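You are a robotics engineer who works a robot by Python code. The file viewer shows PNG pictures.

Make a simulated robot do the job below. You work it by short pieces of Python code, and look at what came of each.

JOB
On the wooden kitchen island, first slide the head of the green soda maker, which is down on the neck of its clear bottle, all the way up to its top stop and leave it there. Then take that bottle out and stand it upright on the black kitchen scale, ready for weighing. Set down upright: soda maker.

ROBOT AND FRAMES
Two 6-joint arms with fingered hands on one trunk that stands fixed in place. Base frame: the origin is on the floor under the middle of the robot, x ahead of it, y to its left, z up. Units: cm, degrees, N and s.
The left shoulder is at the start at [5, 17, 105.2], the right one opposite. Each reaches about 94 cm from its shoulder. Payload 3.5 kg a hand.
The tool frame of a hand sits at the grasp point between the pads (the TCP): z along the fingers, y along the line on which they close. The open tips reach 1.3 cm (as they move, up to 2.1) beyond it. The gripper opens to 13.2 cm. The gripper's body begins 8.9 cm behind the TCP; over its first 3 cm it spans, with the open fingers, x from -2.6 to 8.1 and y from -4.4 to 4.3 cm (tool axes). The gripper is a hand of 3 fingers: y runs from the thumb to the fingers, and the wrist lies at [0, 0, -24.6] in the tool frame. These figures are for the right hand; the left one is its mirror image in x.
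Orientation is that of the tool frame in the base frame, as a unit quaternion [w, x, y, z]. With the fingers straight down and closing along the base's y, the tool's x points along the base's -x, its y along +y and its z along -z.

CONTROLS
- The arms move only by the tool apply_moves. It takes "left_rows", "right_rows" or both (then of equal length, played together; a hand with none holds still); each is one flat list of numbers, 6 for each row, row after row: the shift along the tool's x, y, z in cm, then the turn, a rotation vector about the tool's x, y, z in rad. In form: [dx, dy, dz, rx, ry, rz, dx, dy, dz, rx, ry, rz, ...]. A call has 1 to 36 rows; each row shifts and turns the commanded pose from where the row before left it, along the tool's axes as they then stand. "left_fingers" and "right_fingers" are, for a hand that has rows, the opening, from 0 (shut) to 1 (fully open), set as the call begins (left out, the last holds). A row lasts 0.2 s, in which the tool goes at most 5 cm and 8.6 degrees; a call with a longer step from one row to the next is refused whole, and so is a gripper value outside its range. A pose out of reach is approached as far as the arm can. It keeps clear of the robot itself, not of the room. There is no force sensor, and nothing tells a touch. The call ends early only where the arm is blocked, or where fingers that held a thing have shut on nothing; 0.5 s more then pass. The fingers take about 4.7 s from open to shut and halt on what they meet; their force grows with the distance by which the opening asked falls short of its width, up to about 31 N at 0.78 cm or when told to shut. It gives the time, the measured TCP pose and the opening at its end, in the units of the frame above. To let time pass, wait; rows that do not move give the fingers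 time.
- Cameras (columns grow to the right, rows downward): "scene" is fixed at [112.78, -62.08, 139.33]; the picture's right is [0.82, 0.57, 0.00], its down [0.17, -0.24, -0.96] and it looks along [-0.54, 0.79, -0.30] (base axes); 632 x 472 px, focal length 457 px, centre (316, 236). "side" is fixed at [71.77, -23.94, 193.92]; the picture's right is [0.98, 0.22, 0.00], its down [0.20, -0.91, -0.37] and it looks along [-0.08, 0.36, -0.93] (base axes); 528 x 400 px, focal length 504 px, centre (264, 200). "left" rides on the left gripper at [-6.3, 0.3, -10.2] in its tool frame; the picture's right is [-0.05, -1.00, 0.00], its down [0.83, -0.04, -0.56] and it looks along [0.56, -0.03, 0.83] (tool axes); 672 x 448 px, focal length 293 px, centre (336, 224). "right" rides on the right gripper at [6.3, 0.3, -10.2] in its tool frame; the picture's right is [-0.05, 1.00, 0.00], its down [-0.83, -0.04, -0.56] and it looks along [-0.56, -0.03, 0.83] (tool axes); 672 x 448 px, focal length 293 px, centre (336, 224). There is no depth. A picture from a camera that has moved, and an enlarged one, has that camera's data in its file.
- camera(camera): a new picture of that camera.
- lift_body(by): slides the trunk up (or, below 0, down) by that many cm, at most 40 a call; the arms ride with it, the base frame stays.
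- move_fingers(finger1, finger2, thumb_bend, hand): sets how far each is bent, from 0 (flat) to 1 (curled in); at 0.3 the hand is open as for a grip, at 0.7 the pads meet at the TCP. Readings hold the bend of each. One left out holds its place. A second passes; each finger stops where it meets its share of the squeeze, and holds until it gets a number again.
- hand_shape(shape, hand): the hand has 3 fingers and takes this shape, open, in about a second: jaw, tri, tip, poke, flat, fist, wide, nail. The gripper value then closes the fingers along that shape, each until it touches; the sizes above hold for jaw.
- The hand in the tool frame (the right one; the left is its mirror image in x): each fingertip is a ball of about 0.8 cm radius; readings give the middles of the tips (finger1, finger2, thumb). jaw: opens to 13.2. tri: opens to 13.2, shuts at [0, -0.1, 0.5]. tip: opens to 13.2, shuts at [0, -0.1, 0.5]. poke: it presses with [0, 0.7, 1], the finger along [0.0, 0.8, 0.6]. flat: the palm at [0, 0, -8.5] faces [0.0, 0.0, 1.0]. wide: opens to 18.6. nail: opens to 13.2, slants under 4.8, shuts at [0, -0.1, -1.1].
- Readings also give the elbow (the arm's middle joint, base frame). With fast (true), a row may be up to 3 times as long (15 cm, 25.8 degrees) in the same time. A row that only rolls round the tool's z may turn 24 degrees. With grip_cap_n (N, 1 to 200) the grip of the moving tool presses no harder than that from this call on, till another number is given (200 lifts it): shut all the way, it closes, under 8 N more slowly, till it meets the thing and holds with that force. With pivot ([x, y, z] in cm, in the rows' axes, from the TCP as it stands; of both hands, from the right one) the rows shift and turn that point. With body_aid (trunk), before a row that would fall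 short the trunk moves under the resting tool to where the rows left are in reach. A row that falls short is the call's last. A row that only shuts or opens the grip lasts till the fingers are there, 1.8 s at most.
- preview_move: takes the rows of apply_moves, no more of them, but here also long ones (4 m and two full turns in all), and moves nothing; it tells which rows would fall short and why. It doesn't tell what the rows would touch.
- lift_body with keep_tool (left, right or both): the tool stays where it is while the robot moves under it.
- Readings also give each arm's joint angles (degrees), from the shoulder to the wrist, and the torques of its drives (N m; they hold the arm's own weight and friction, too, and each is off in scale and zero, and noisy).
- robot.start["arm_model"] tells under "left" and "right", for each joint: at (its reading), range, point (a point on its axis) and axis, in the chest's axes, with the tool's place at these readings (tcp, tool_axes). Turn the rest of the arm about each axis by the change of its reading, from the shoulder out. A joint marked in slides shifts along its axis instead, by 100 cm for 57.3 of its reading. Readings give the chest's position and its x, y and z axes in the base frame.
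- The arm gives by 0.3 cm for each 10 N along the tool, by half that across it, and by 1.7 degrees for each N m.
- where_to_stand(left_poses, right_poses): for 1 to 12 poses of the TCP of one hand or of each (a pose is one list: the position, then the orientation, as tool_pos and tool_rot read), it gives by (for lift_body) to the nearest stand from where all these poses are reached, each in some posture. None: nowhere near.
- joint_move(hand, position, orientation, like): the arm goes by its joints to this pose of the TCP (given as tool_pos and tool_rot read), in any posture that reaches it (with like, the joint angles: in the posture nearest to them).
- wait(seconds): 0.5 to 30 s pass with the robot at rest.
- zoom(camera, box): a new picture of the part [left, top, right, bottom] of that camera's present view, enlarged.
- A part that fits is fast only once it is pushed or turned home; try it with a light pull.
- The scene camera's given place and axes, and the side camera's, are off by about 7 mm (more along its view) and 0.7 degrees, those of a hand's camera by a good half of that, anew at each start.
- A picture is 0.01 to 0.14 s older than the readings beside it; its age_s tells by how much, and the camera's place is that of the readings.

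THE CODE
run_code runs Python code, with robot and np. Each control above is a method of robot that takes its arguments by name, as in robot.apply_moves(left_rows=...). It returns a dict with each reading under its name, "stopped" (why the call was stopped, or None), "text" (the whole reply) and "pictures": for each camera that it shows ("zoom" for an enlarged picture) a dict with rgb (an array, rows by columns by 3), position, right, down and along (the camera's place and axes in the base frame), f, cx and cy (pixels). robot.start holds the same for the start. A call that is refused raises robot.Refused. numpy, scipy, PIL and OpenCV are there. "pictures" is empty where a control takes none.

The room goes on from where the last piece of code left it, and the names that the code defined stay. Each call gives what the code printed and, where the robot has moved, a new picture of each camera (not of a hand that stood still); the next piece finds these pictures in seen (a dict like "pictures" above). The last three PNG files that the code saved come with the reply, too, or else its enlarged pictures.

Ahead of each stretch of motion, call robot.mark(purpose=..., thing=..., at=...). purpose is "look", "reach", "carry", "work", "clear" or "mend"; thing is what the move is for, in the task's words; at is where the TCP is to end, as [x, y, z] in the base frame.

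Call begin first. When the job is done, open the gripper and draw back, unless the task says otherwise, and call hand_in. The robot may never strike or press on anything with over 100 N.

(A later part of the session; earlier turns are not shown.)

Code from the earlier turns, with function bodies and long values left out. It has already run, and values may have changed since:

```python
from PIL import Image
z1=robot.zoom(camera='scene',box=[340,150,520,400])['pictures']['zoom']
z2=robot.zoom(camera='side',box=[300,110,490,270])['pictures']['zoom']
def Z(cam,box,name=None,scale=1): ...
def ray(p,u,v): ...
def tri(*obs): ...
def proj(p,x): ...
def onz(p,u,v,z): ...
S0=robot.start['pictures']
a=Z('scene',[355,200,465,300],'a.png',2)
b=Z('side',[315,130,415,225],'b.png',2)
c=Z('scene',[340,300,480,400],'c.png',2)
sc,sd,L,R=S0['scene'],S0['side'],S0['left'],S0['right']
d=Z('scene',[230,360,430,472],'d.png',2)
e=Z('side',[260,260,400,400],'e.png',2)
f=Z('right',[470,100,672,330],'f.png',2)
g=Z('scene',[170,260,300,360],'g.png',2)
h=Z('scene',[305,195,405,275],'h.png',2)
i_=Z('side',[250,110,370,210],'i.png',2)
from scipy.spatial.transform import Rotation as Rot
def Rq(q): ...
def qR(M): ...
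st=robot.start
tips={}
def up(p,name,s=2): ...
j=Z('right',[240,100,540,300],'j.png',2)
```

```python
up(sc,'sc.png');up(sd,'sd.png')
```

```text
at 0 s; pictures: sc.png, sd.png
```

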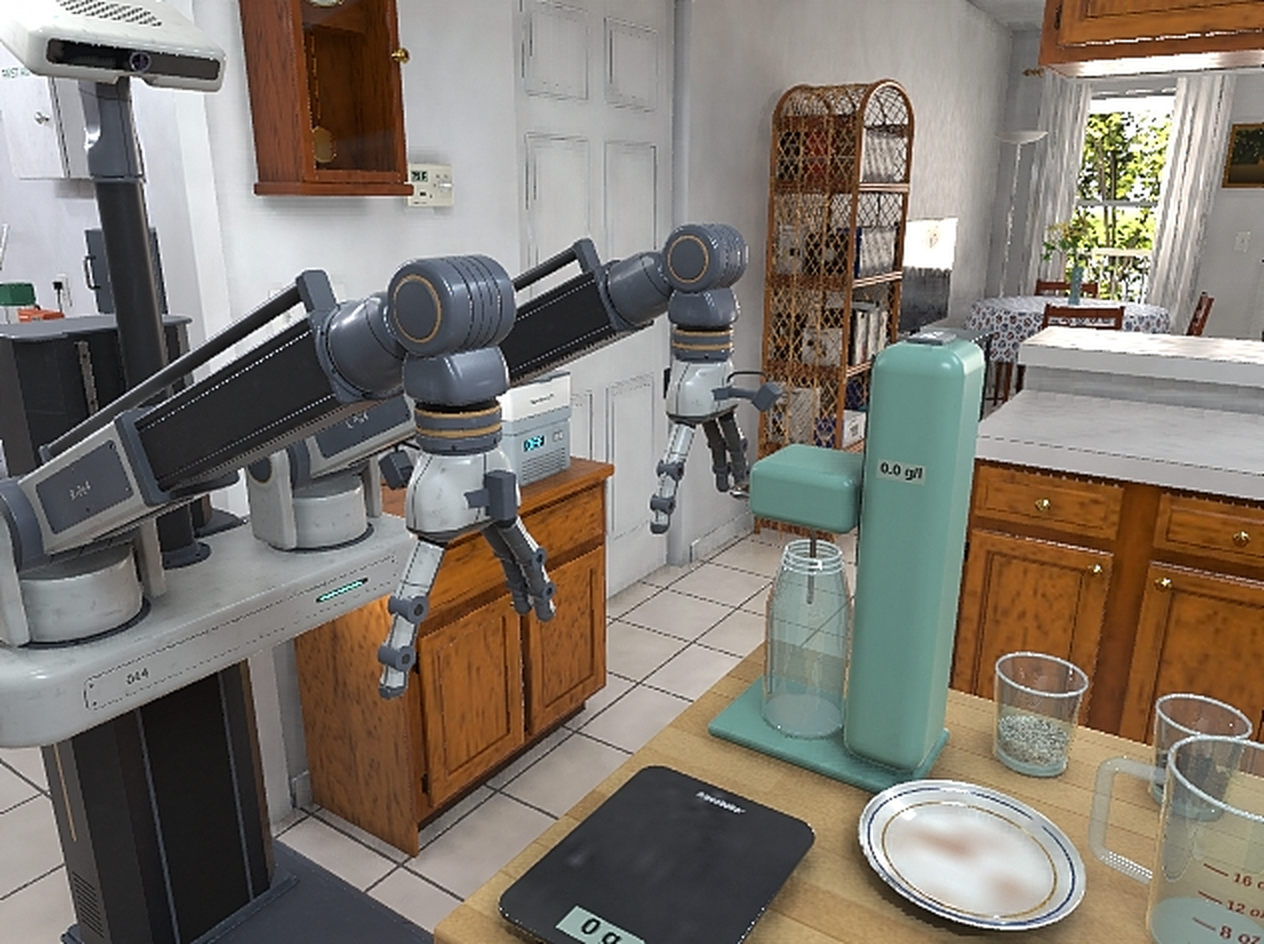

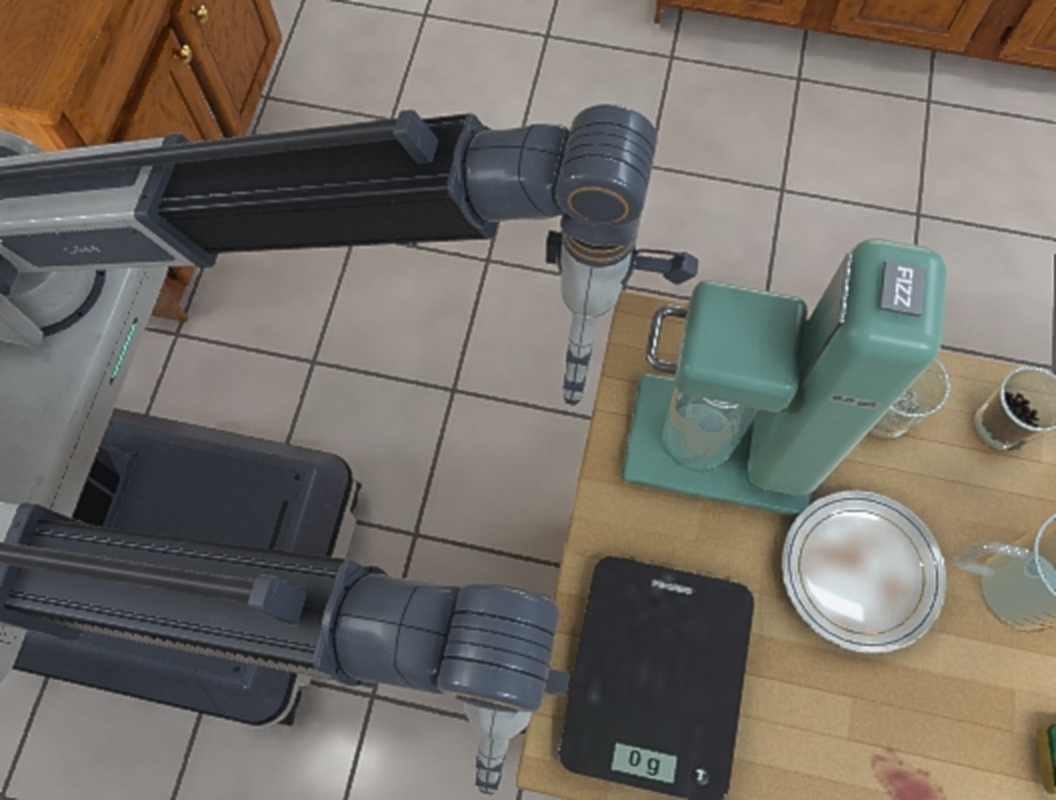

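```python
from scipy.optimize import least_squares
fl={'left':[(128,57),(316,70),(197,240),(357,251),(515,260),(671,268),(824,278),(975,286),(1124,295),(1271,303),(389,385),(528,394),(931,414),(1192,428),(36,231),(107,371),(896,514)],
'right':[(147,134),(322,124),(499,115),(677,104),(859,94),(1042,84),(1227,74),(226,300),(379,293),(419,420),(454,518),(480,598),(336,523)],
'side':[(427,15),(548,36),(672,57),(799,79),(930,101),(783,190),(919,216),(315,362),(453,390),(415,536),(489,261),(373,697),(180,335)],
'scene':[(665,587),(693,641),(639,683),(577,730),(498,790),(735,607)]}
for k,v in fl.items():
    print(k,[tuple(onz(S0[k],u/2,w/2,0)[:2].round(0)) for u,w in v])
```

```text
left [(np.float64(70.0), np.float64(110.0)), (np.float64(70.0), np.float64(78.0)), (np.float64(40.0), np.float64(110.0)), (np.float64(39.0), np.float64(79.0)), (np.float64(39.0), np.float64(47.0)), (np.float64(39.0), np.float64(16.0)), (np.float64(39.0), np.float64(-16.0)), (np.float64(39.0), np.float64(-47.0)), (np.float64(39.0), np.float64(-79.0)), (np.float64(38.0), np.float64(-111.0)), (np.float64(9.0), np.float64(79.0)), (np.float64(9.0), np.float64(47.0)), (np.float64(8.0), np.float64(-47.0)), (np.float64(8.0), np.float64(-111.0)), (np.float64(40.0), np.float64(141.0)), (np.float64(9.0), np.float64(142.0)), (np.float64(-23.0), np.float64(-47.0))]
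right [(np.float64(69.0), np.float64(-111.0)), (np.float64(69.0), np.float64(-79.0)), (np.float64(69.0), np.float64(-48.0)), (np.float64(69.0), np.float64(-16.0)), (np.float64(69.0), np.float64(15.0)), (np.float64(69.0), np.float64(46.0)), (np.float64(69.0), np.float64(77.0)), (np.float64(99.0), np.float64(-111.0)), (np.float64(99.0), np.float64(-79.0)), (np.float64(130.0), np.float64(-80.0)), (np.float64(160.0), np.float64(-79.0)), (np.float64(190.0), np.float64(-80.0)), (np.float64(160.0), np.float64(-111.0))]
side [(np.float64(9.0), np.float64(144.0)), (np.float64(39.0), np.float64(144.0)), (np.float64(69.0), np.float64(144.0)), (np.float64(100.0), np.float64(145.0)), (np.float64(131.0), np.float64(145.0)), (np.float64(100.0), np.float64(113.0)), (np.float64(131.0), np.float64(113.0)), (np.float64(10.0), np.float64(49.0)), (np.float64(39.0), np.float64(50.0)), (np.float64(40.0), np.float64(18.0)), (np.float64(40.0), np.float64(81.0)), (np.float64(40.0), np.float64(-13.0)), (np.float64(-20.0), np.float64(49.0))]
scene [(np.float64(-52.0), np.float64(198.0)), (np.float64(-22.0), np.float64(168.0)), (np.float64(-22.0), np.float64(136.0)), (np.float64(-22.0), np.float64(106.0)), (np.float64(-22.0), np.float64(75.0)), (np.float64(-23.0), np.float64(198.0))]
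at 0 s; pictures: none, as the robot has not moved
```

```python
cams=['scene','side','left','right']
def corr(p,v):
    q=dict(p);Rm=Rot.from_rotvec(v[3:]).as_matrix()
    q['position']=p['position']+v[:3]
    for k in('right','down','along'):q[k]=Rm@p[k]
    return q
H=lambda p,c,u,v:(p,c,u/2,v/2)
pts={
'dTL':[H(e,'side',402,638),H(d,'scene',369,825),H(j,'right',362,494)],
'dTR':[H(e,'side',576,677),H(d,'scene',585,938),H(j,'right',379,683)],
'dBL':[H(e,'side',390,711),H(d,'scene',304,889),H(j,'right',266,499)],
'dBR':[H(e,'side',567,751),H(j,'right',290,686)],
'H':[H(e,'side',511,180),H(d,'scene',757,470),H(j,'right',1019,498)],
'r':[H(e,'side',623,203),H(d,'scene',890,525),H(j,'right',990,629)],
'label':[H(a,'scene',900,367),(z2,'side',310,225)],
'pbot':[H(b,'side',750,638),H(a,'scene',800,785)],
'tc+':[H(b,'side',68,130),H(L,'left',375,148)],
'tc-':[H(e,'side',116,765),H(j,'right',73,125),H(sc,'scene',434,928)],
'bn':[H(c,'scene',133,587),(z2,'side',56,320),H(f,'right',975,228)],
'bf':[H(b,'side',160,484),H(L,'left',592,50)],
'hc-':[H(a,'scene',240,437),H(b,'side',210,430),H(L,'left',1230,62)],
'hc+':[H(b,'side',238,224),H(L,'left',705,58)],
}
wt={'tc+':.4,'tc-':.4,'bn':.4,'bf':.4,'hc-':.3,'hc+':.3}
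known=[(tips['right'][0],H(g,'scene',883,402)),(tips['right'][1],H(g,'scene',987,433)),(tips['right'][2],H(g,'scene',272,780)),
(tips['left'][1],H(h,'scene',711,563)),(tips['left'][2],H(h,'scene',335,798)),(tips['left'][2],H(i_,'side',339,697)),(tips['right'][2],H(e,'side',38,742))]
names=list(pts)
X0=np.concatenate([np.zeros(24),[39,15.5,30.4,31.4,0]]+[tri(*[(p,u,v) for p,_,u,v in pts[n]])[0] for n in names])
idx={k:[np.round((onz(S0[k],u/2,w/2,0)[:2]-[39,15.5])/[30.4,31.4]) for u,w in v] for k,v in fl.items()}
def res(X):
    C={k:X[6*n:6*n+6] for n,k in enumerate(cams)};r=[]
    for k in cams:
        s=1 if k in('scene','side') else .55
        r+=list(C[k][:3]/(.6*s))+list(C[k][3:]/np.radians(.6*s))
    x0,y0,px,py,th=X[24:29];R2=np.array([[np.cos(th),-np.sin(th)],[np.sin(th),np.cos(th)]])
    for k,v in fl.items():
        q=corr(S0[k],C[k])
        for (u,w),ij in zip(v,idx[k]):
            xy=np.array([x0,y0])+R2@(ij*[px,py]);r+=list((proj(q,[*xy,0])-[u/2,w/2])/.7)
    for n,nm in enumerate(names):
        x=X[29+3*n:32+3*n]
        for p,k,u,v in pts[nm]:
            q=corr(p,C[k]);dist=np.linalg.norm(x-q['position'])
            r+=list((proj(q,x)-[u,v])/q['f']*dist/.06*wt.get(nm,1))
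    for x,(p,k,u,v) in known:
        q=corr(p,C[k]);dist=np.linalg.norm(x-q['position'])
        r+=list((proj(q,x)-[u,v])/q['f']*dist/.2)
    return np.array(r)
sol=least_squares(res,X0,loss='soft_l1');X=sol.x
np.set_printoptions(suppress=True,precision=2,linewidth=150)
print(sol.cost,len(sol.fun));C={k:X[6*n:6*n+6] for n,k in enumerate(cams)}
for k in cams:print(k,C[k][:3],np.degrees(C[k][3:]))
print(X[24:29])
for n,nm in enumerate(names):print(nm,X[29+3*n:32+3*n])
print(res(X)[24:])
```

```text
22.597725492518272 208
scene [0.2  0.2  0.54] [ 0.32  0.03 -0.67]
side [ 0.47 -0.61  0.67] [-0.44  0.32 -0.25]
left [-0.05  0.12 -0.3 ] [ 0.28 -0.05  0.22]
right [ 0.2   0.43 -0.21] [ 0.42 -0.22  0.11]
[39.23 16.37 30.32 31.37 -0.  ]
dTL [ 79.06 -18.59  89.93]
dTR [ 85.08 -18.59  89.97]
dBL [ 79.06 -21.    89.97]
dBR [ 85.16 -21.01  89.9 ]
H [80.01 -2.22 90.01]
r [84.11 -2.18 89.98]
label [ 89.28   9.8  117.34]
pbot [ 87.43  11.83 108.26]
tc+ [70.43 31.42 88.26]
tc- [ 70.27 -24.55  87.94]
bn [74.84  8.7  88.97]
bf [74.83 20.97 89.13]
hc- [ 75.02  12.3  112.69]
hc+ [ 74.78  17.12 112.65]
[-0.1   0.49 -0.65  0.13  0.39  0.59  0.36 -0.55  0.14 -0.37 -0.25  0.44 -0.05 -0.27  0.05  0.36  0.09  0.18  0.09  0.63  0.22  0.16 -0.58 -1.07
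 -0.19 -0.16 -0.26 -0.34 -0.54  0.21  0.91 -0.42  0.03 -0.46  0.11  0.24 -0.42  0.43 -0.73 -0.18 -0.07  0.54 -0.57  0.45 -0.02  0.26  0.88 -0.03
  1.06  0.03 -0.91 -0.27  0.83 -0.54 -0.5   0.08 -0.09 -0.41 -0.34 -0.05 -0.44  0.17  0.14  0.07  0.43  0.28  0.48  0.11 -0.35  0.28 -0.05  0.39
 -0.02 -0.61 -0.38  0.11  0.83  0.38  0.61 -0.75 -0.25 -0.31  0.02 -0.45 -1.36 -0.39 -0.09  0.24 -0.36  0.31  0.29 -0.83 -0.92  0.22 -0.07 -0.33
  1.73  0.17  0.51 -0.02 -0.36 -0.05  0.08 -0.17  0.06  0.37  0.23 -0.23  0.06 -0.33  0.14 -0.21 -0.21  0.07 -0.06  0.07 -0.31  0.61  0.83  0.15
 -0.01 -0.2  -0.02 -0.02 -0.18  0.03 -0.11 -0.13  0.44 -0.37 -0.55 -0.24 -0.35  0.11  0.34 -0.12 -0.59  0.2   0.62 -0.16 -0.02 -0.07  0.05 -0.04
  0.26 -0.98 -0.3   0.24 -0.52  0.19 -0.24  1.62 -0.21  0.8   1.8   0.41  0.2   0.05 -0.02  0.14 -0.4   0.14 -0.03 -0.29  0.04 -0.2  -0.16 -0.04
  0.02 -0.12  0.05  0.54  0.44  0.81  0.48  0.16 -0.57 -0.24  0.41 -0.62 -0.11 -1.56 -0.05  0.52]
at 0 s; pictures: none, as the robot has not moved
```

```python
A,Cc,Z1,D=[corr(p,C['scene']) for p in(a,c,z1,d)]
B,Z2,E=[corr(p,C['side']) for p in(b,z2,e)]
Lc=corr(L,C['left']);Fc=corr(f,C['right']);Jc=corr(j,C['right'])
def ony(p,u,v,y):
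    o,d_=ray(p,u,v);return (o+d_*(y-o[1])/d_[1]).round(2)
print('fizz',tri((Z1,384,35),(Z2,404,85)))
print('plate top',tri((Z2,330,128),(Z1,329,50)), onz(Z2,338,41,127.6))
print('bottle bottom',tri((Cc,556/2,535/2),(Z2,152,268)))
yc=14.8
print('bottom ctr',ony(Cc,556/2,535/2,yc),'mouth',ony(A,599/2,708/2,yc),'nozzle tip',ony(Cc,586/2,36/2,yc),'nozzle top',ony(A,603/2,612/2,yc))
ctr=np.array([82,14.8,0])
for nm,p,u0,u1,v in[('body low',Cc,374,741,540),('body hi',Cc,386,782,70),('mouth',A,464,734,708),('neck',A,449,745,775)]:
    x=ony(p,(u0+u1)/4,v/2,yc);o,d0=ray(p,u0/2,v/2);_,d1=ray(p,u1/2,v/2)
    print(nm,x,np.arccos(d0@d1)*np.linalg.norm(x-o))
print('head spec',tri((A,325/2,325/2),(B,345/2,455/2)),tri((A,752/2,397/2),(B,772/2,537/2)))
for uv in[(400,88),(850,180),(365,150),(310,440),(817,520),(600,120)]:print('head outline',onz(B,uv[0]/2,uv[1]/2,115.5))
for uv in[(500,597),]:print('head low',onz(B,uv[0]/2,uv[1]/2,111))
print('head side',ony(A,520/2,590/2,10.3),ony(A,520/2,350/2,10.3))
for uv in[(186,320),(232,325),(290,192),(285,237),(270,430),(265,475),(340,300)]:print('handle',onz(B,uv[0]/2,uv[1]/2,112.67))
for uv in[(322,200),(250,600),(790,300),(740,680),(560,135),(450,760)]:print('scale',onz(E,uv[0]/2,uv[1]/2,89.95))
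k1=Z('scene',[410,155,500,225],'k1.png',2);k2=Z('side',[390,110,480,200],'k2.png',2);k3=Z('scene',[360,255,450,375],'k3.png',2)
```

```text
fizz (array([ 91.25,  14.77, 128.6 ]), [0.05, 0.05])
plate top (array([ 87.54,  11.71, 127.37]), [0.0, 0.0]) [ 87.36  17.49 127.6 ]
bottle bottom (array([82.17, 14.98, 89.89]), [0.06, 0.06])
bottom ctr [82.18 14.8  89.98] mouth [ 82.1   14.8  107.63] nozzle tip [ 82.13  14.8  102.1 ] nozzle top [ 82.06  14.8  109.67]
body low [82.22 14.8  89.87] 8.030988999055198
body hi [ 82.13  14.8  101.3 ] 8.340163627337061
mouth [ 82.1   14.8  107.63] 5.323107056414103
neck [ 82.15  14.8  106.19] 5.86257341516153
head spec (array([ 77.65,  10.81, 115.9 ]), [0.04, 0.04]) (array([ 86.27,  10.83, 115.98]), [0.0, 0.0])
head outline [ 77.51  19.51 115.5 ]
head outline [ 86.95  19.34 115.5 ]
head outline [ 77.02  17.92 115.5 ]
head outline [ 76.96  11.19 115.5 ]
head outline [ 87.19  11.61 115.5 ]
head outline [ 81.7   19.64 115.5 ]
head low [ 81.73  10.51 111.  ]
head side [ 82.18  10.3  111.53] [ 81.9   10.3  116.25]
handle [ 74.12  14.65 112.67]
handle [ 75.09  14.74 112.67]
handle [ 75.78  18.1  112.67]
handle [ 75.85  17.02 112.67]
handle [ 76.28  12.52 112.67]
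handle [ 76.34  11.48 112.67]
handle [ 77.23  15.8  112.67]
scale [73.44 -4.39 89.95]
scale [ 73.67 -18.49  89.95]
scale [90.51 -4.34 89.95]
scale [ 90.58 -17.46  89.95]
scale [81.49 -0.2  89.95]
scale [ 81.34 -22.1   89.95]
at 0 s; pictures: k1.png, k2.png, k3.png
```

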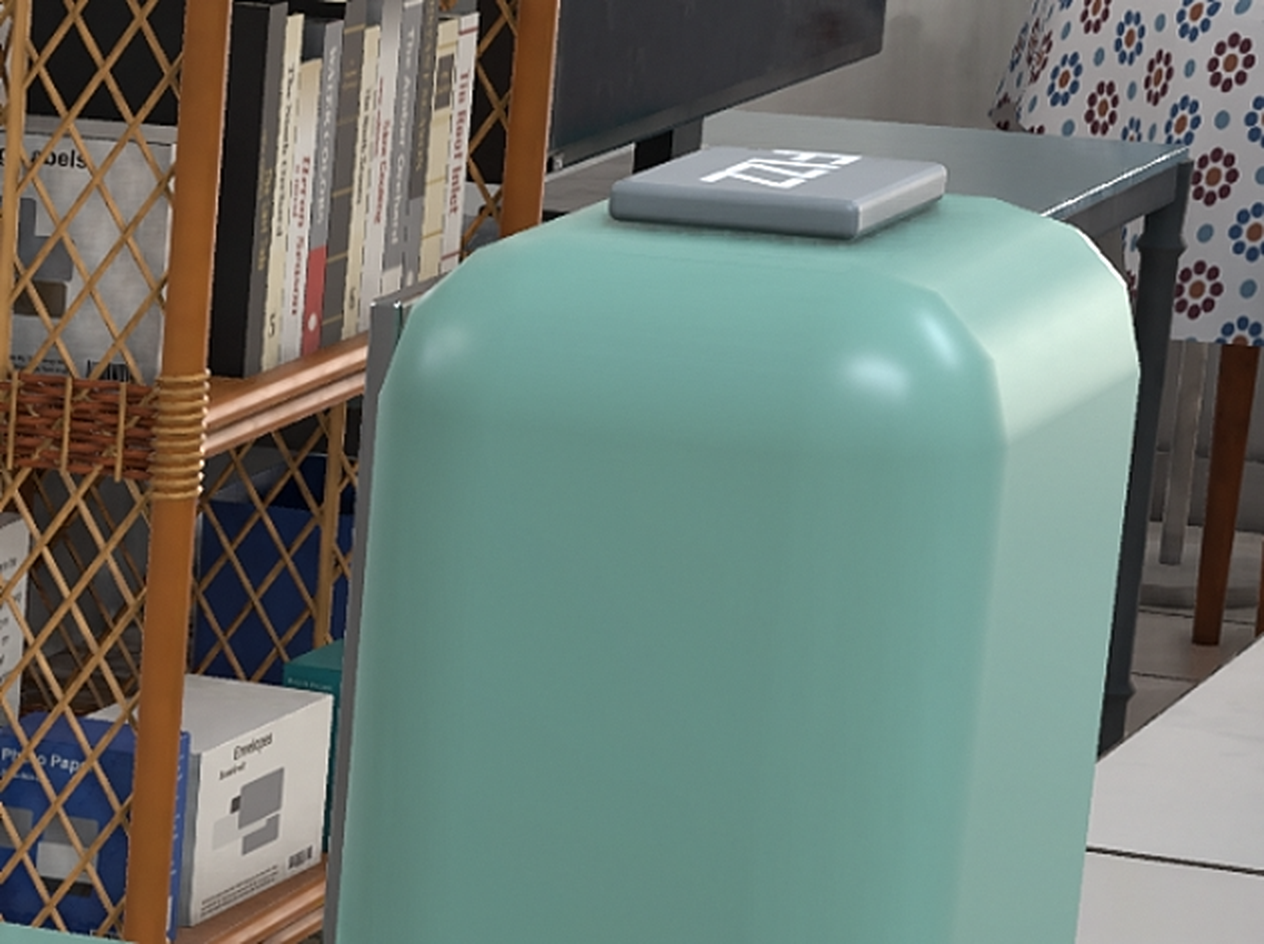

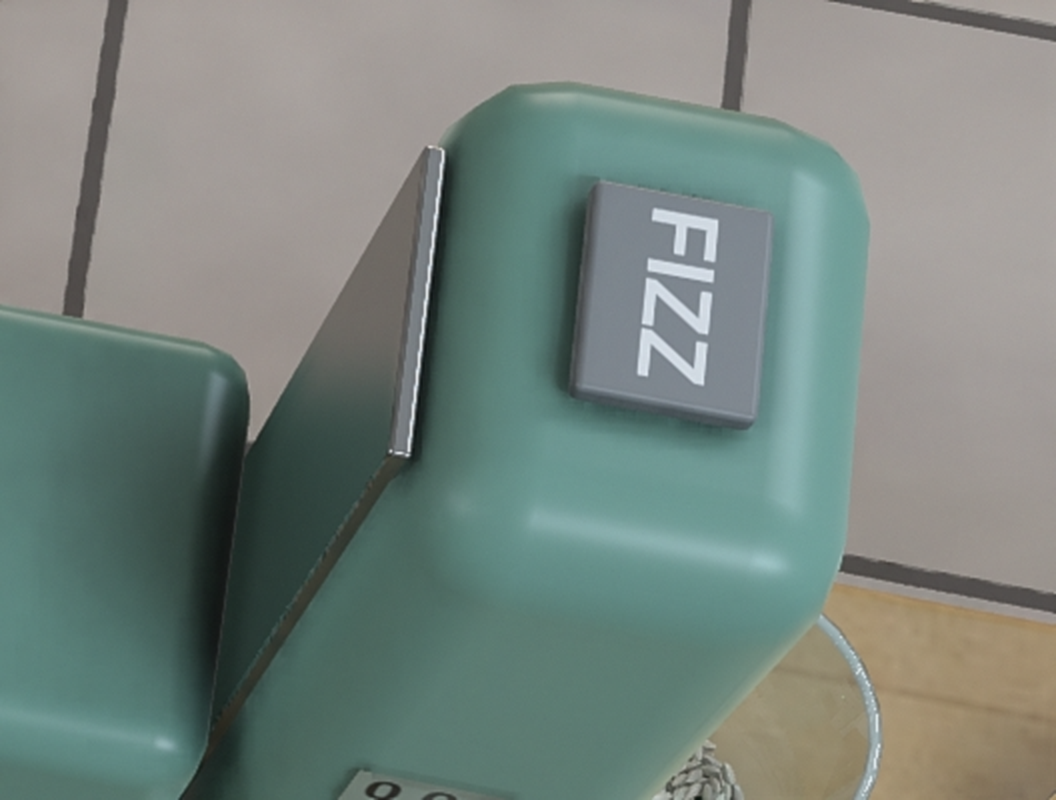

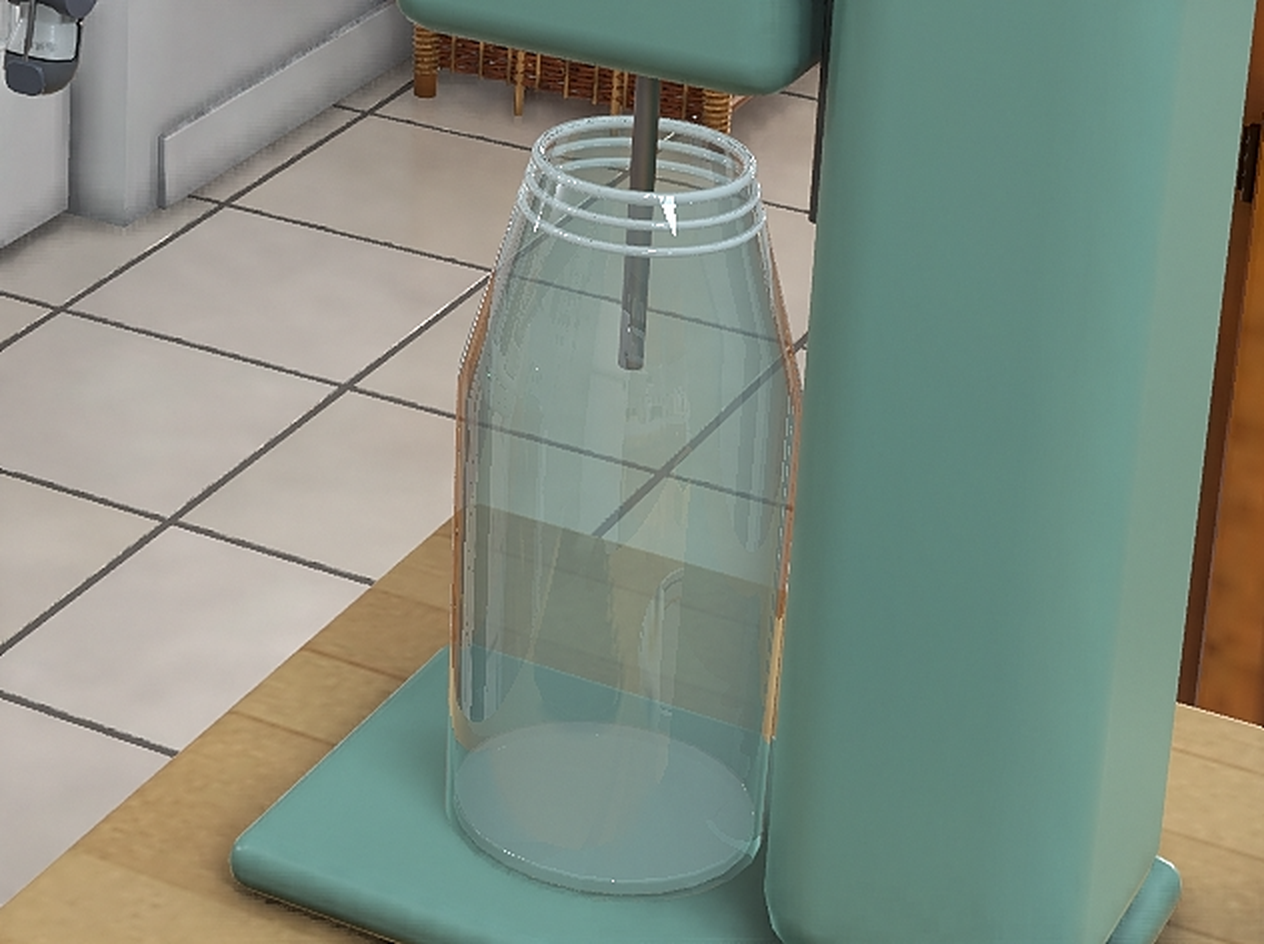

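```python
from scipy.spatial.transform import Slerp
def rv(ax,deg): return Rot.from_rotvec(np.radians(deg)*np.array(ax,float)).as_matrix()
def rows_from(poses):
    out=[]
    for (p0,R0),(p1,R1) in zip(poses[:-1],poses[1:]):
        out+=list(R0.T@(np.array(p1)-p0))+list(Rot.from_matrix(R0.T@R1).as_rotvec())
    return [float(x) for x in out]
def stat(rows):
    r=np.array(rows).reshape(-1,6);return len(r),np.linalg.norm(r[:,:3],axis=1).max().round(2),np.degrees(np.linalg.norm(r[:,3:],axis=1).max()).round(1)
def ease(n,k=.25):
    t=(np.arange(n)+.5)/n;v=np.minimum(1,np.minimum(t,1-t)/k);s=np.concatenate([[0],np.cumsum(v)]);return s/s[-1]
def pose(r,hnd): return np.array(r[hnd+'_tool_pos'],float),Rq(r[hnd+'_tool_rot'])
AM=robot.start['arm_model']
def fk(hnd,q,chest=np.array([.14,.08,105.13])):
    m=AM[hnd];T=np.eye(4)
    for k in range(7):
        dq=q[k]-m['at'][k];ax=np.array(m['axis'][k]);pt=np.array(m['point'][k]);G=np.eye(4)
        if m['slides'][k]:G[:3,3]=ax*dq*100/57.3
        elif np.linalg.norm(ax)>0:G[:3,:3]=rv(ax,dq);G[:3,3]=pt-G[:3,:3]@pt
        T=T@G
    return T[:3,:3]@np.array(m['tcp'])+T[:3,3]+chest,T[:3,:3]@np.array(m['tool_axes']).T
def ikpath(hnd,poses,q0):
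    q=np.array(q0,float);out=[]
    for p,Rm in poses:
        def fn(x):
            pp,RR=fk(hnd,x);return np.concatenate([pp-p,30*Rot.from_matrix(RR.T@Rm).as_rotvec(),1e-4*(x-q)])
        q=least_squares(fn,q).x;out.append(q)
    return np.array(out)
def show(r,hnd):
    print('t',r['time_s'],'stopped',r['stopped'])
    for k in('tool_pos','tool_rot','finger_gap','bend','fingertips','joint angles','joint torques'):print(' ',k,r[hnd+'_'+k])
    print('  chest',r['chest position'])
P0,R0=pose(st,'left')
RH=np.array([[0,1,0],[0,0,1],[1,0,0]],float).T
P1=np.array([71.3,14.8,112.65])
sl=Slerp([0,1],Rot.from_matrix([R0,RH]))
ss=ease(20)
posesL=[(P0+(P1-P0)*np.array([s**2,s,s]),sl(s).as_matrix()) for s in ss]
rowsL=rows_from(posesL);print(stat(rowsL))
Q=ikpath('left',posesL,st['left_joint angles'])
for n,((p,Rm),q) in enumerate(zip(posesL,Q)):
    gap=max(3.6,13.2-2.8*.2*n)
    tp=[p+Rm@np.array(t) for t in([1.2,gap/2+.8,1.2],[-1.2,gap/2+.8,1.2],[0,-gap/2-.8,1.2])]
    t=max(tp,key=lambda t:t[0])
    print(q.round(1),'tip',t,'cam',p+Rm@np.array([-8.1,0,-9.5]))
print(robot.preview_move(left_rows=rowsL)['text'])
```

```text
(20, np.float64(0.41), np.float64(8.0))
[  -0.1  114.3    0.    15.8   -0.  -114.4   90.1] tip [ 69.55  24.4  108.13] cam [ 76.45  17.   118.83]
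[  -0.3  114.4    0.    15.7   -0.5 -114.    89.6] tip [ 69.62  24.1  108.22] cam [ 76.37  16.84 118.92]
[  -0.8  114.7    0.    15.4   -2.  -112.9   88.2] tip [ 69.81  23.77 108.48] cam [ 76.13  16.37 119.17]
[  -1.8  115.     0.    14.9   -4.4 -110.9   85.9] tip [ 70.1   23.39 108.91] cam [ 75.71  15.6  119.54]
[  -3.1  115.5    0.    14.1   -7.7 -107.9   82.9] tip [ 70.48  22.92 109.5 ] cam [ 75.06  14.53 120.  ]
[  -4.7  115.9    0.    13.   -11.6 -103.7   79.2] tip [ 70.91  22.34 110.25] cam [ 74.14  13.19 120.44]
[ -6.4 116.1   0.   11.8 -15.6 -98.8  75.3] tip [ 71.32  21.67 111.05] cam [ 73.03  11.77 120.74]
[ -8.  116.1  -0.   10.5 -19.2 -93.5  71.7] tip [ 71.65  20.93 111.8 ] cam [ 71.86  10.46 120.85]
[ -9.3 115.8  -0.    9.2 -22.6 -87.7  68.2] tip [ 71.9   20.16 112.49] cam [ 70.63   9.27 120.76]
[-10.4 115.3  -0.    7.9 -25.5 -81.6  64.9] tip [ 72.09  19.37 113.11] cam [ 69.39   8.22 120.48]
[-11.1 114.5  -0.    6.5 -28.2 -75.   61.7] tip [ 72.22  18.57 113.66] cam [ 68.15   7.33 120.02]
[-11.5 113.4   0.    5.2 -30.4 -67.9  58.6] tip [ 72.3   17.77 114.12] cam [ 66.95   6.62 119.4 ]
[-11.5 112.    0.    4.  -32.2 -60.3  55.4] tip [ 72.34  17.   114.49] cam [ 65.82   6.1  118.62]
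[-11.  110.3   0.    2.9 -33.6 -52.1  52.1] tip [ 72.36  16.26 114.78] cam [ 64.77   5.77 117.72]
[-10.  108.3   0.    1.9 -34.4 -43.5  48.5] tip [ 72.37  15.56 114.99] cam [ 63.84   5.64 116.7 ]
[ -8.6 106.1   0.    1.1 -34.3 -34.3  44.2] tip [ 72.38  14.92 115.12] cam [ 63.04   5.71 115.6 ]
[ -6.9 104.    0.    0.6 -32.9 -25.8  39.1] tip [ 72.4   14.4  115.15] cam [ 62.46   5.93 114.56]
[ -5.3 102.3   0.    0.3 -29.7 -19.   33.1] tip [ 72.42  14.02 115.07] cam [ 62.11   6.21 113.73]
[ -4.1 101.    0.    0.2 -24.9 -14.2  26.2] tip [ 72.47  13.78 115.16] cam [ 61.92   6.47 113.13]
[ -3.4 100.3   0.    0.2 -19.7 -11.5  19.8] tip [ 72.49  13.65 115.23] cam [ 61.83   6.64 112.77]
[ -3.1 100.    0.    0.2 -17.3 -10.6  17. ] tip [ 72.5   16.   115.25] cam [ 61.8    6.7  112.65]
every row is in reach
left fingertips at the last pose, as now bent (base frame): [[71.7, 13.6, 120.1], [71.7, 16.0, 120.1], [71.6, 14.8, 105.2]]
at 0 s; pictures: scene, side
```

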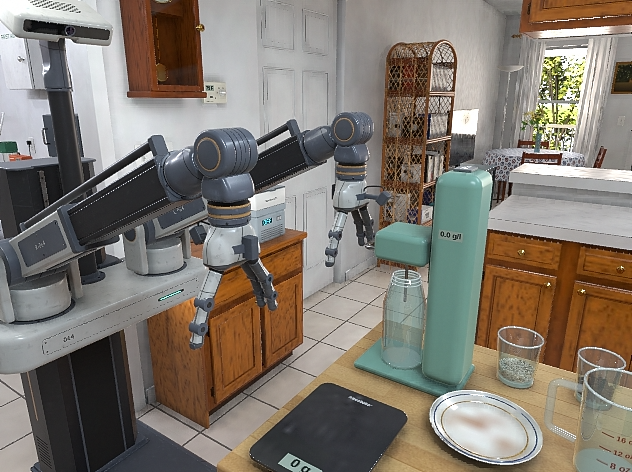

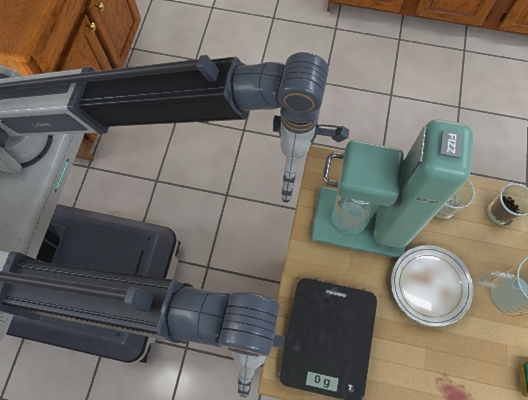

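```python
robot.mark(purpose='reach',thing='handle of the soda maker head',at=[74.2,14.8,112.65])
r=robot.apply_moves(left_rows=rowsL,left_fingers=0.26)
show(r,'left')
m1=Z('scene',[330,200,440,285],'m1.png',2);m2=Z('side',[280,125,380,205],'m2.png',2)
lp=robot.camera(camera='left')['pictures']['left'];up(lp,'m3.png')
p,Rm=pose(r,'left')
for t in r['left_fingertips']:
    x=p+Rm@np.array(t);print(x,proj(corr(m1,C['scene']),x)*2,proj(corr(m2,C['side']),x)*2,proj(lp,x)*2)
for x in([74.6,14.8,112.65],[74.6,13,112.65],[74.6,16.6,112.65]):print(proj(lp,x)*2)
```

```text
t 4.5 stopped None
  tool_pos [71.36, 14.81, 112.68]
  tool_rot [0.5, 0.499, 0.502, 0.5]
  finger_gap 3.39
  bend [0.6, 0.6, 0.6]
  fingertips [[-1.21, 2.49, 0.49], [1.23, 2.52, 0.41], [-0.03, -2.6, 0.42]]
  joint angles [-3.1, 100.3, 0.0, 0.2, -17.8, -10.8, 17.7]
  joint torques [0.62, 9.67, 2.19, 5.43, -0.02, 1.28, 0.07]
  chest [0.12, 0.08, 105.13]
[ 71.86  13.61 115.17] [323.14 330.15] [348.57 397.68] [544.42 355.56]
[ 71.77  16.05 115.2 ] [385.22 297.07] [368.85 272.85] [550.28 459.07]
[ 71.78  14.77 110.08] [342.63 586.18] [333.11 458.94] [791.22 419.71]
[669.43 357.18]
[673.33 286.15]
[666.02 419.06]
at 4 s; pictures: scene, left, side, m1.png, m2.png, m3.png
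```

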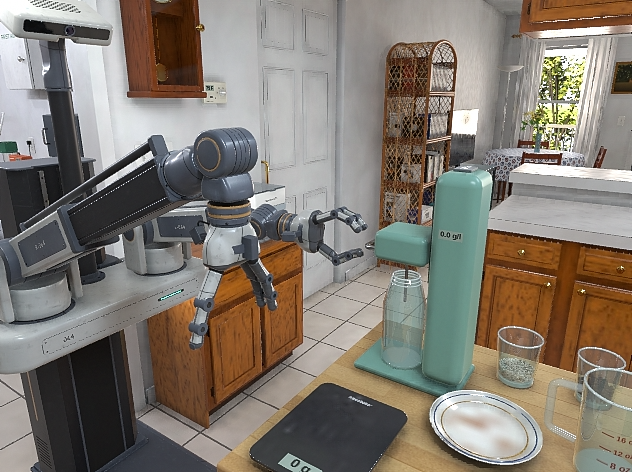

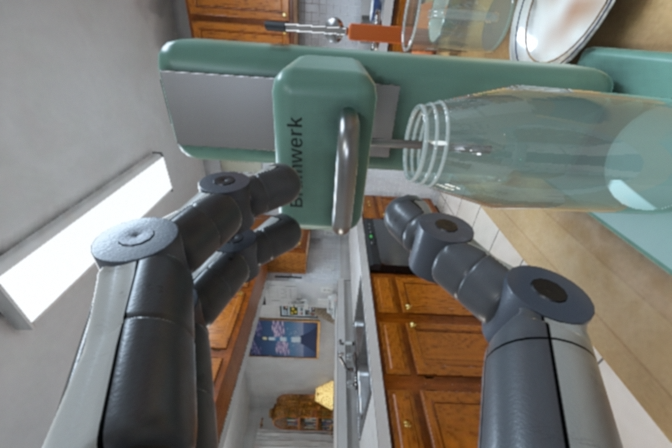

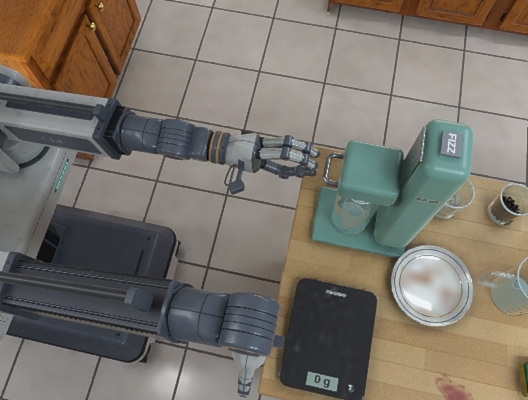

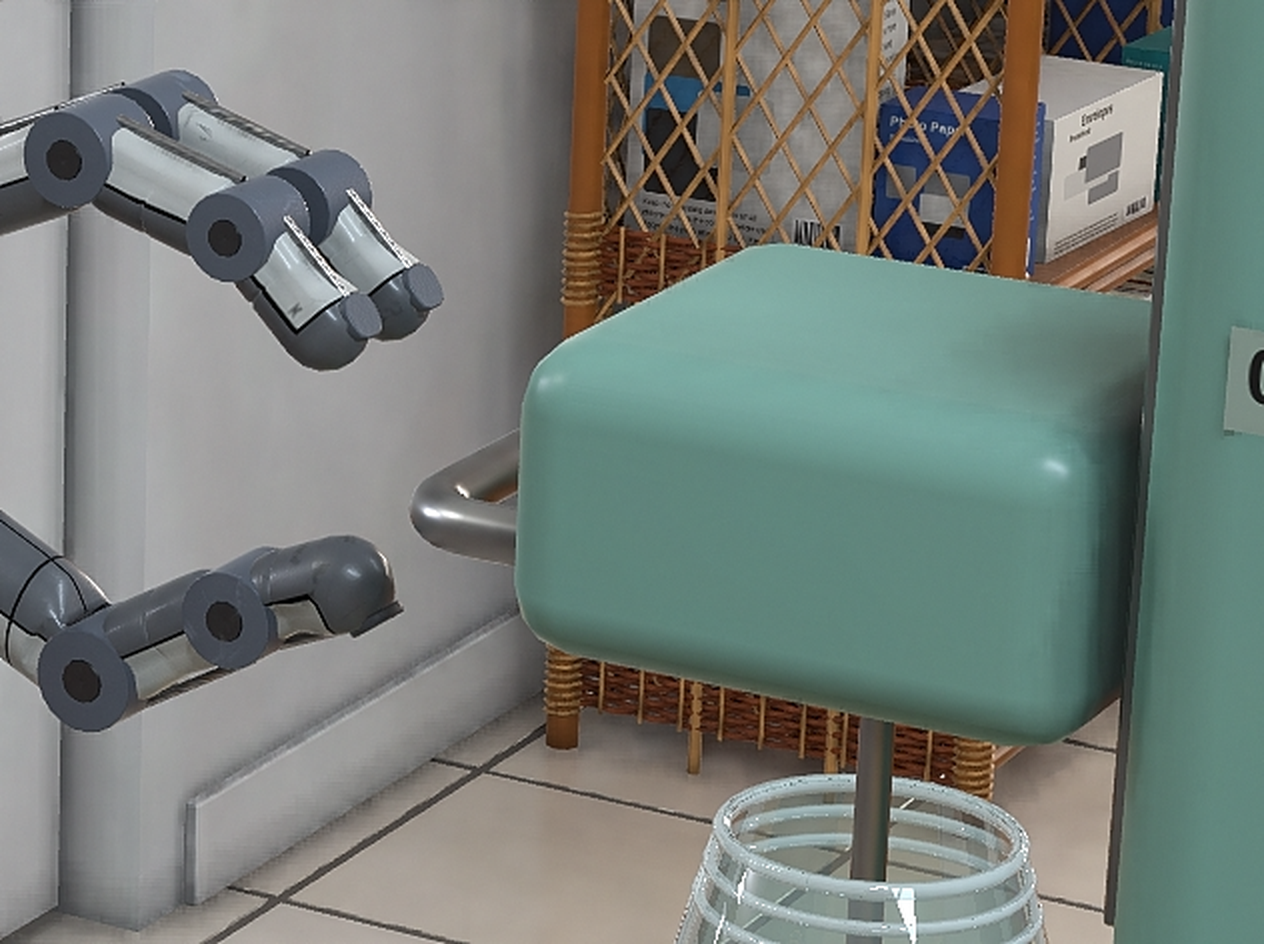

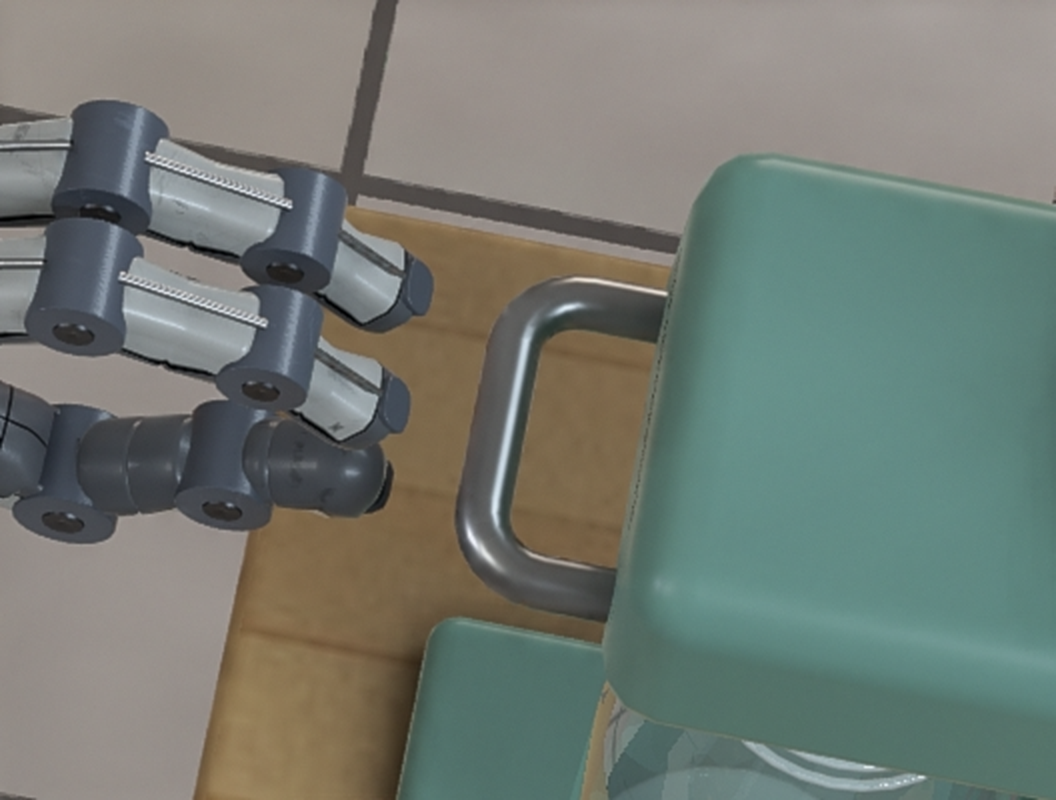

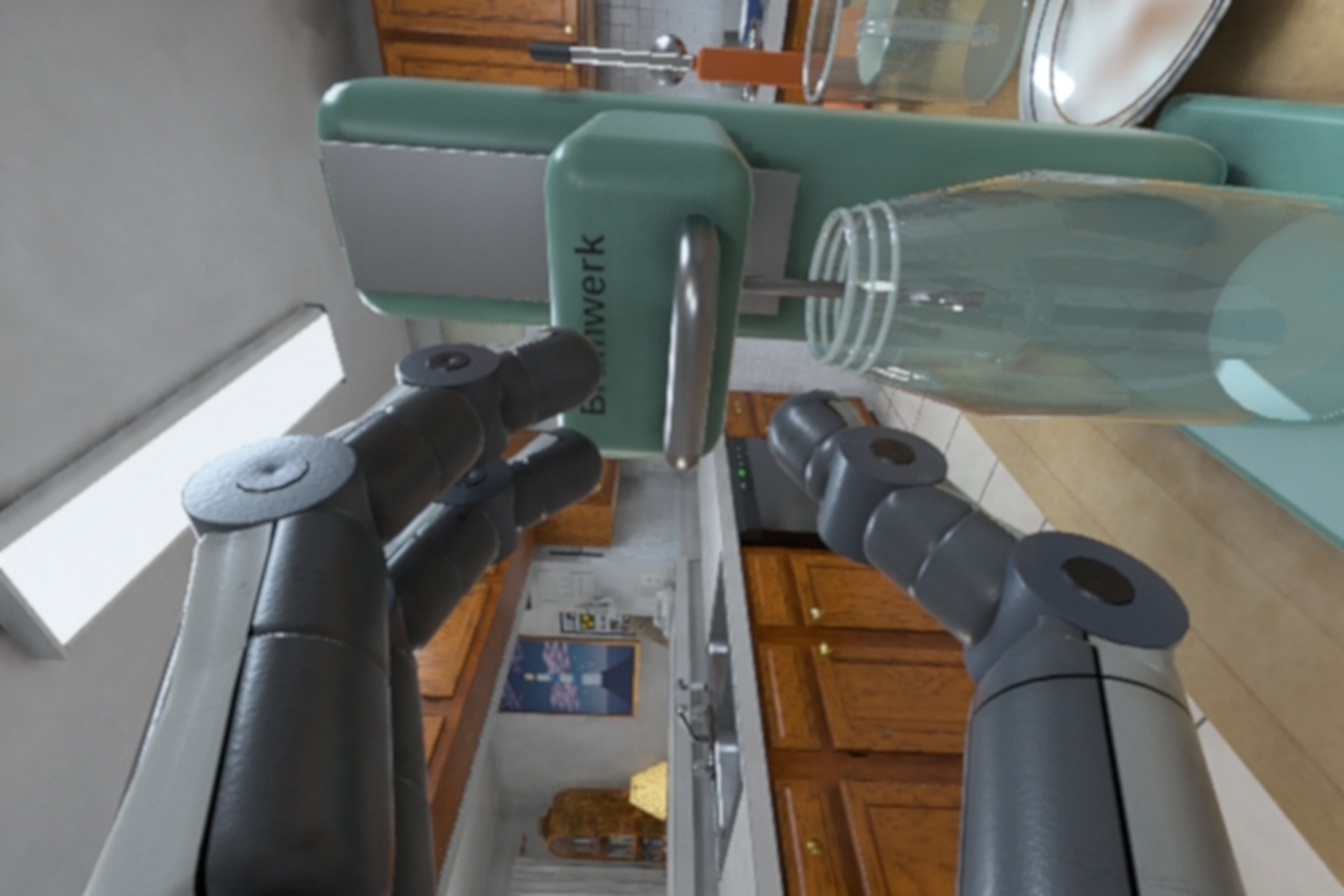

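```python
r=robot.apply_moves(left_rows=[0,0,.9,0,0,0, 0,0,1.1,0,0,0, 0,0,.75,0,0,0, 0,0,.35,0,0,0])
show(r,'left')
r=robot.apply_moves(left_rows=[0]*6,left_fingers=0,grip_cap_n=25)
show(r,'left')
n1=Z('scene',[330,200,440,285],'m1.png',2);n2=Z('side',[280,125,380,205],'m2.png',2)
```

```text
t 6.4 stopped None
  tool_pos [74.33, 14.98, 112.65]
  tool_rot [0.5, 0.499, 0.503, 0.499]
  finger_gap 3.39
  bend [0.6, 0.6, 0.6]
  fingertips [[-1.21, 2.49, 0.49], [1.23, 2.52, 0.41], [-0.03, -2.6, 0.42]]
  joint angles [-2.8, 99.8, 0.0, 1.9, -17.2, -10.2, 17.2]
  joint torques [0.55, 10.42, 1.97, 5.0, -0.13, 1.29, 0.05]
  chest [0.12, 0.08, 105.13]
t 8.4 stopped None
  tool_pos [74.38, 14.81, 112.5]
  tool_rot [0.5, 0.5, 0.502, 0.499]
  finger_gap 0.5
  bend [0.7, 0.7, 0.68]
  fingertips [[-1.13, 0.76, 0.46], [1.23, 0.83, 0.51], [0.01, -1.18, 0.37]]
  joint angles [-2.9, 99.7, 0.0, 1.9, -17.3, -10.1, 17.3]
  joint torques [1.06, 11.35, 2.29, 1.33, -0.06, 1.51, -0.02]
  chest [0.16, 0.08, 105.13]
at 8 s; pictures: scene, left, side, m1.png, m2.png
```

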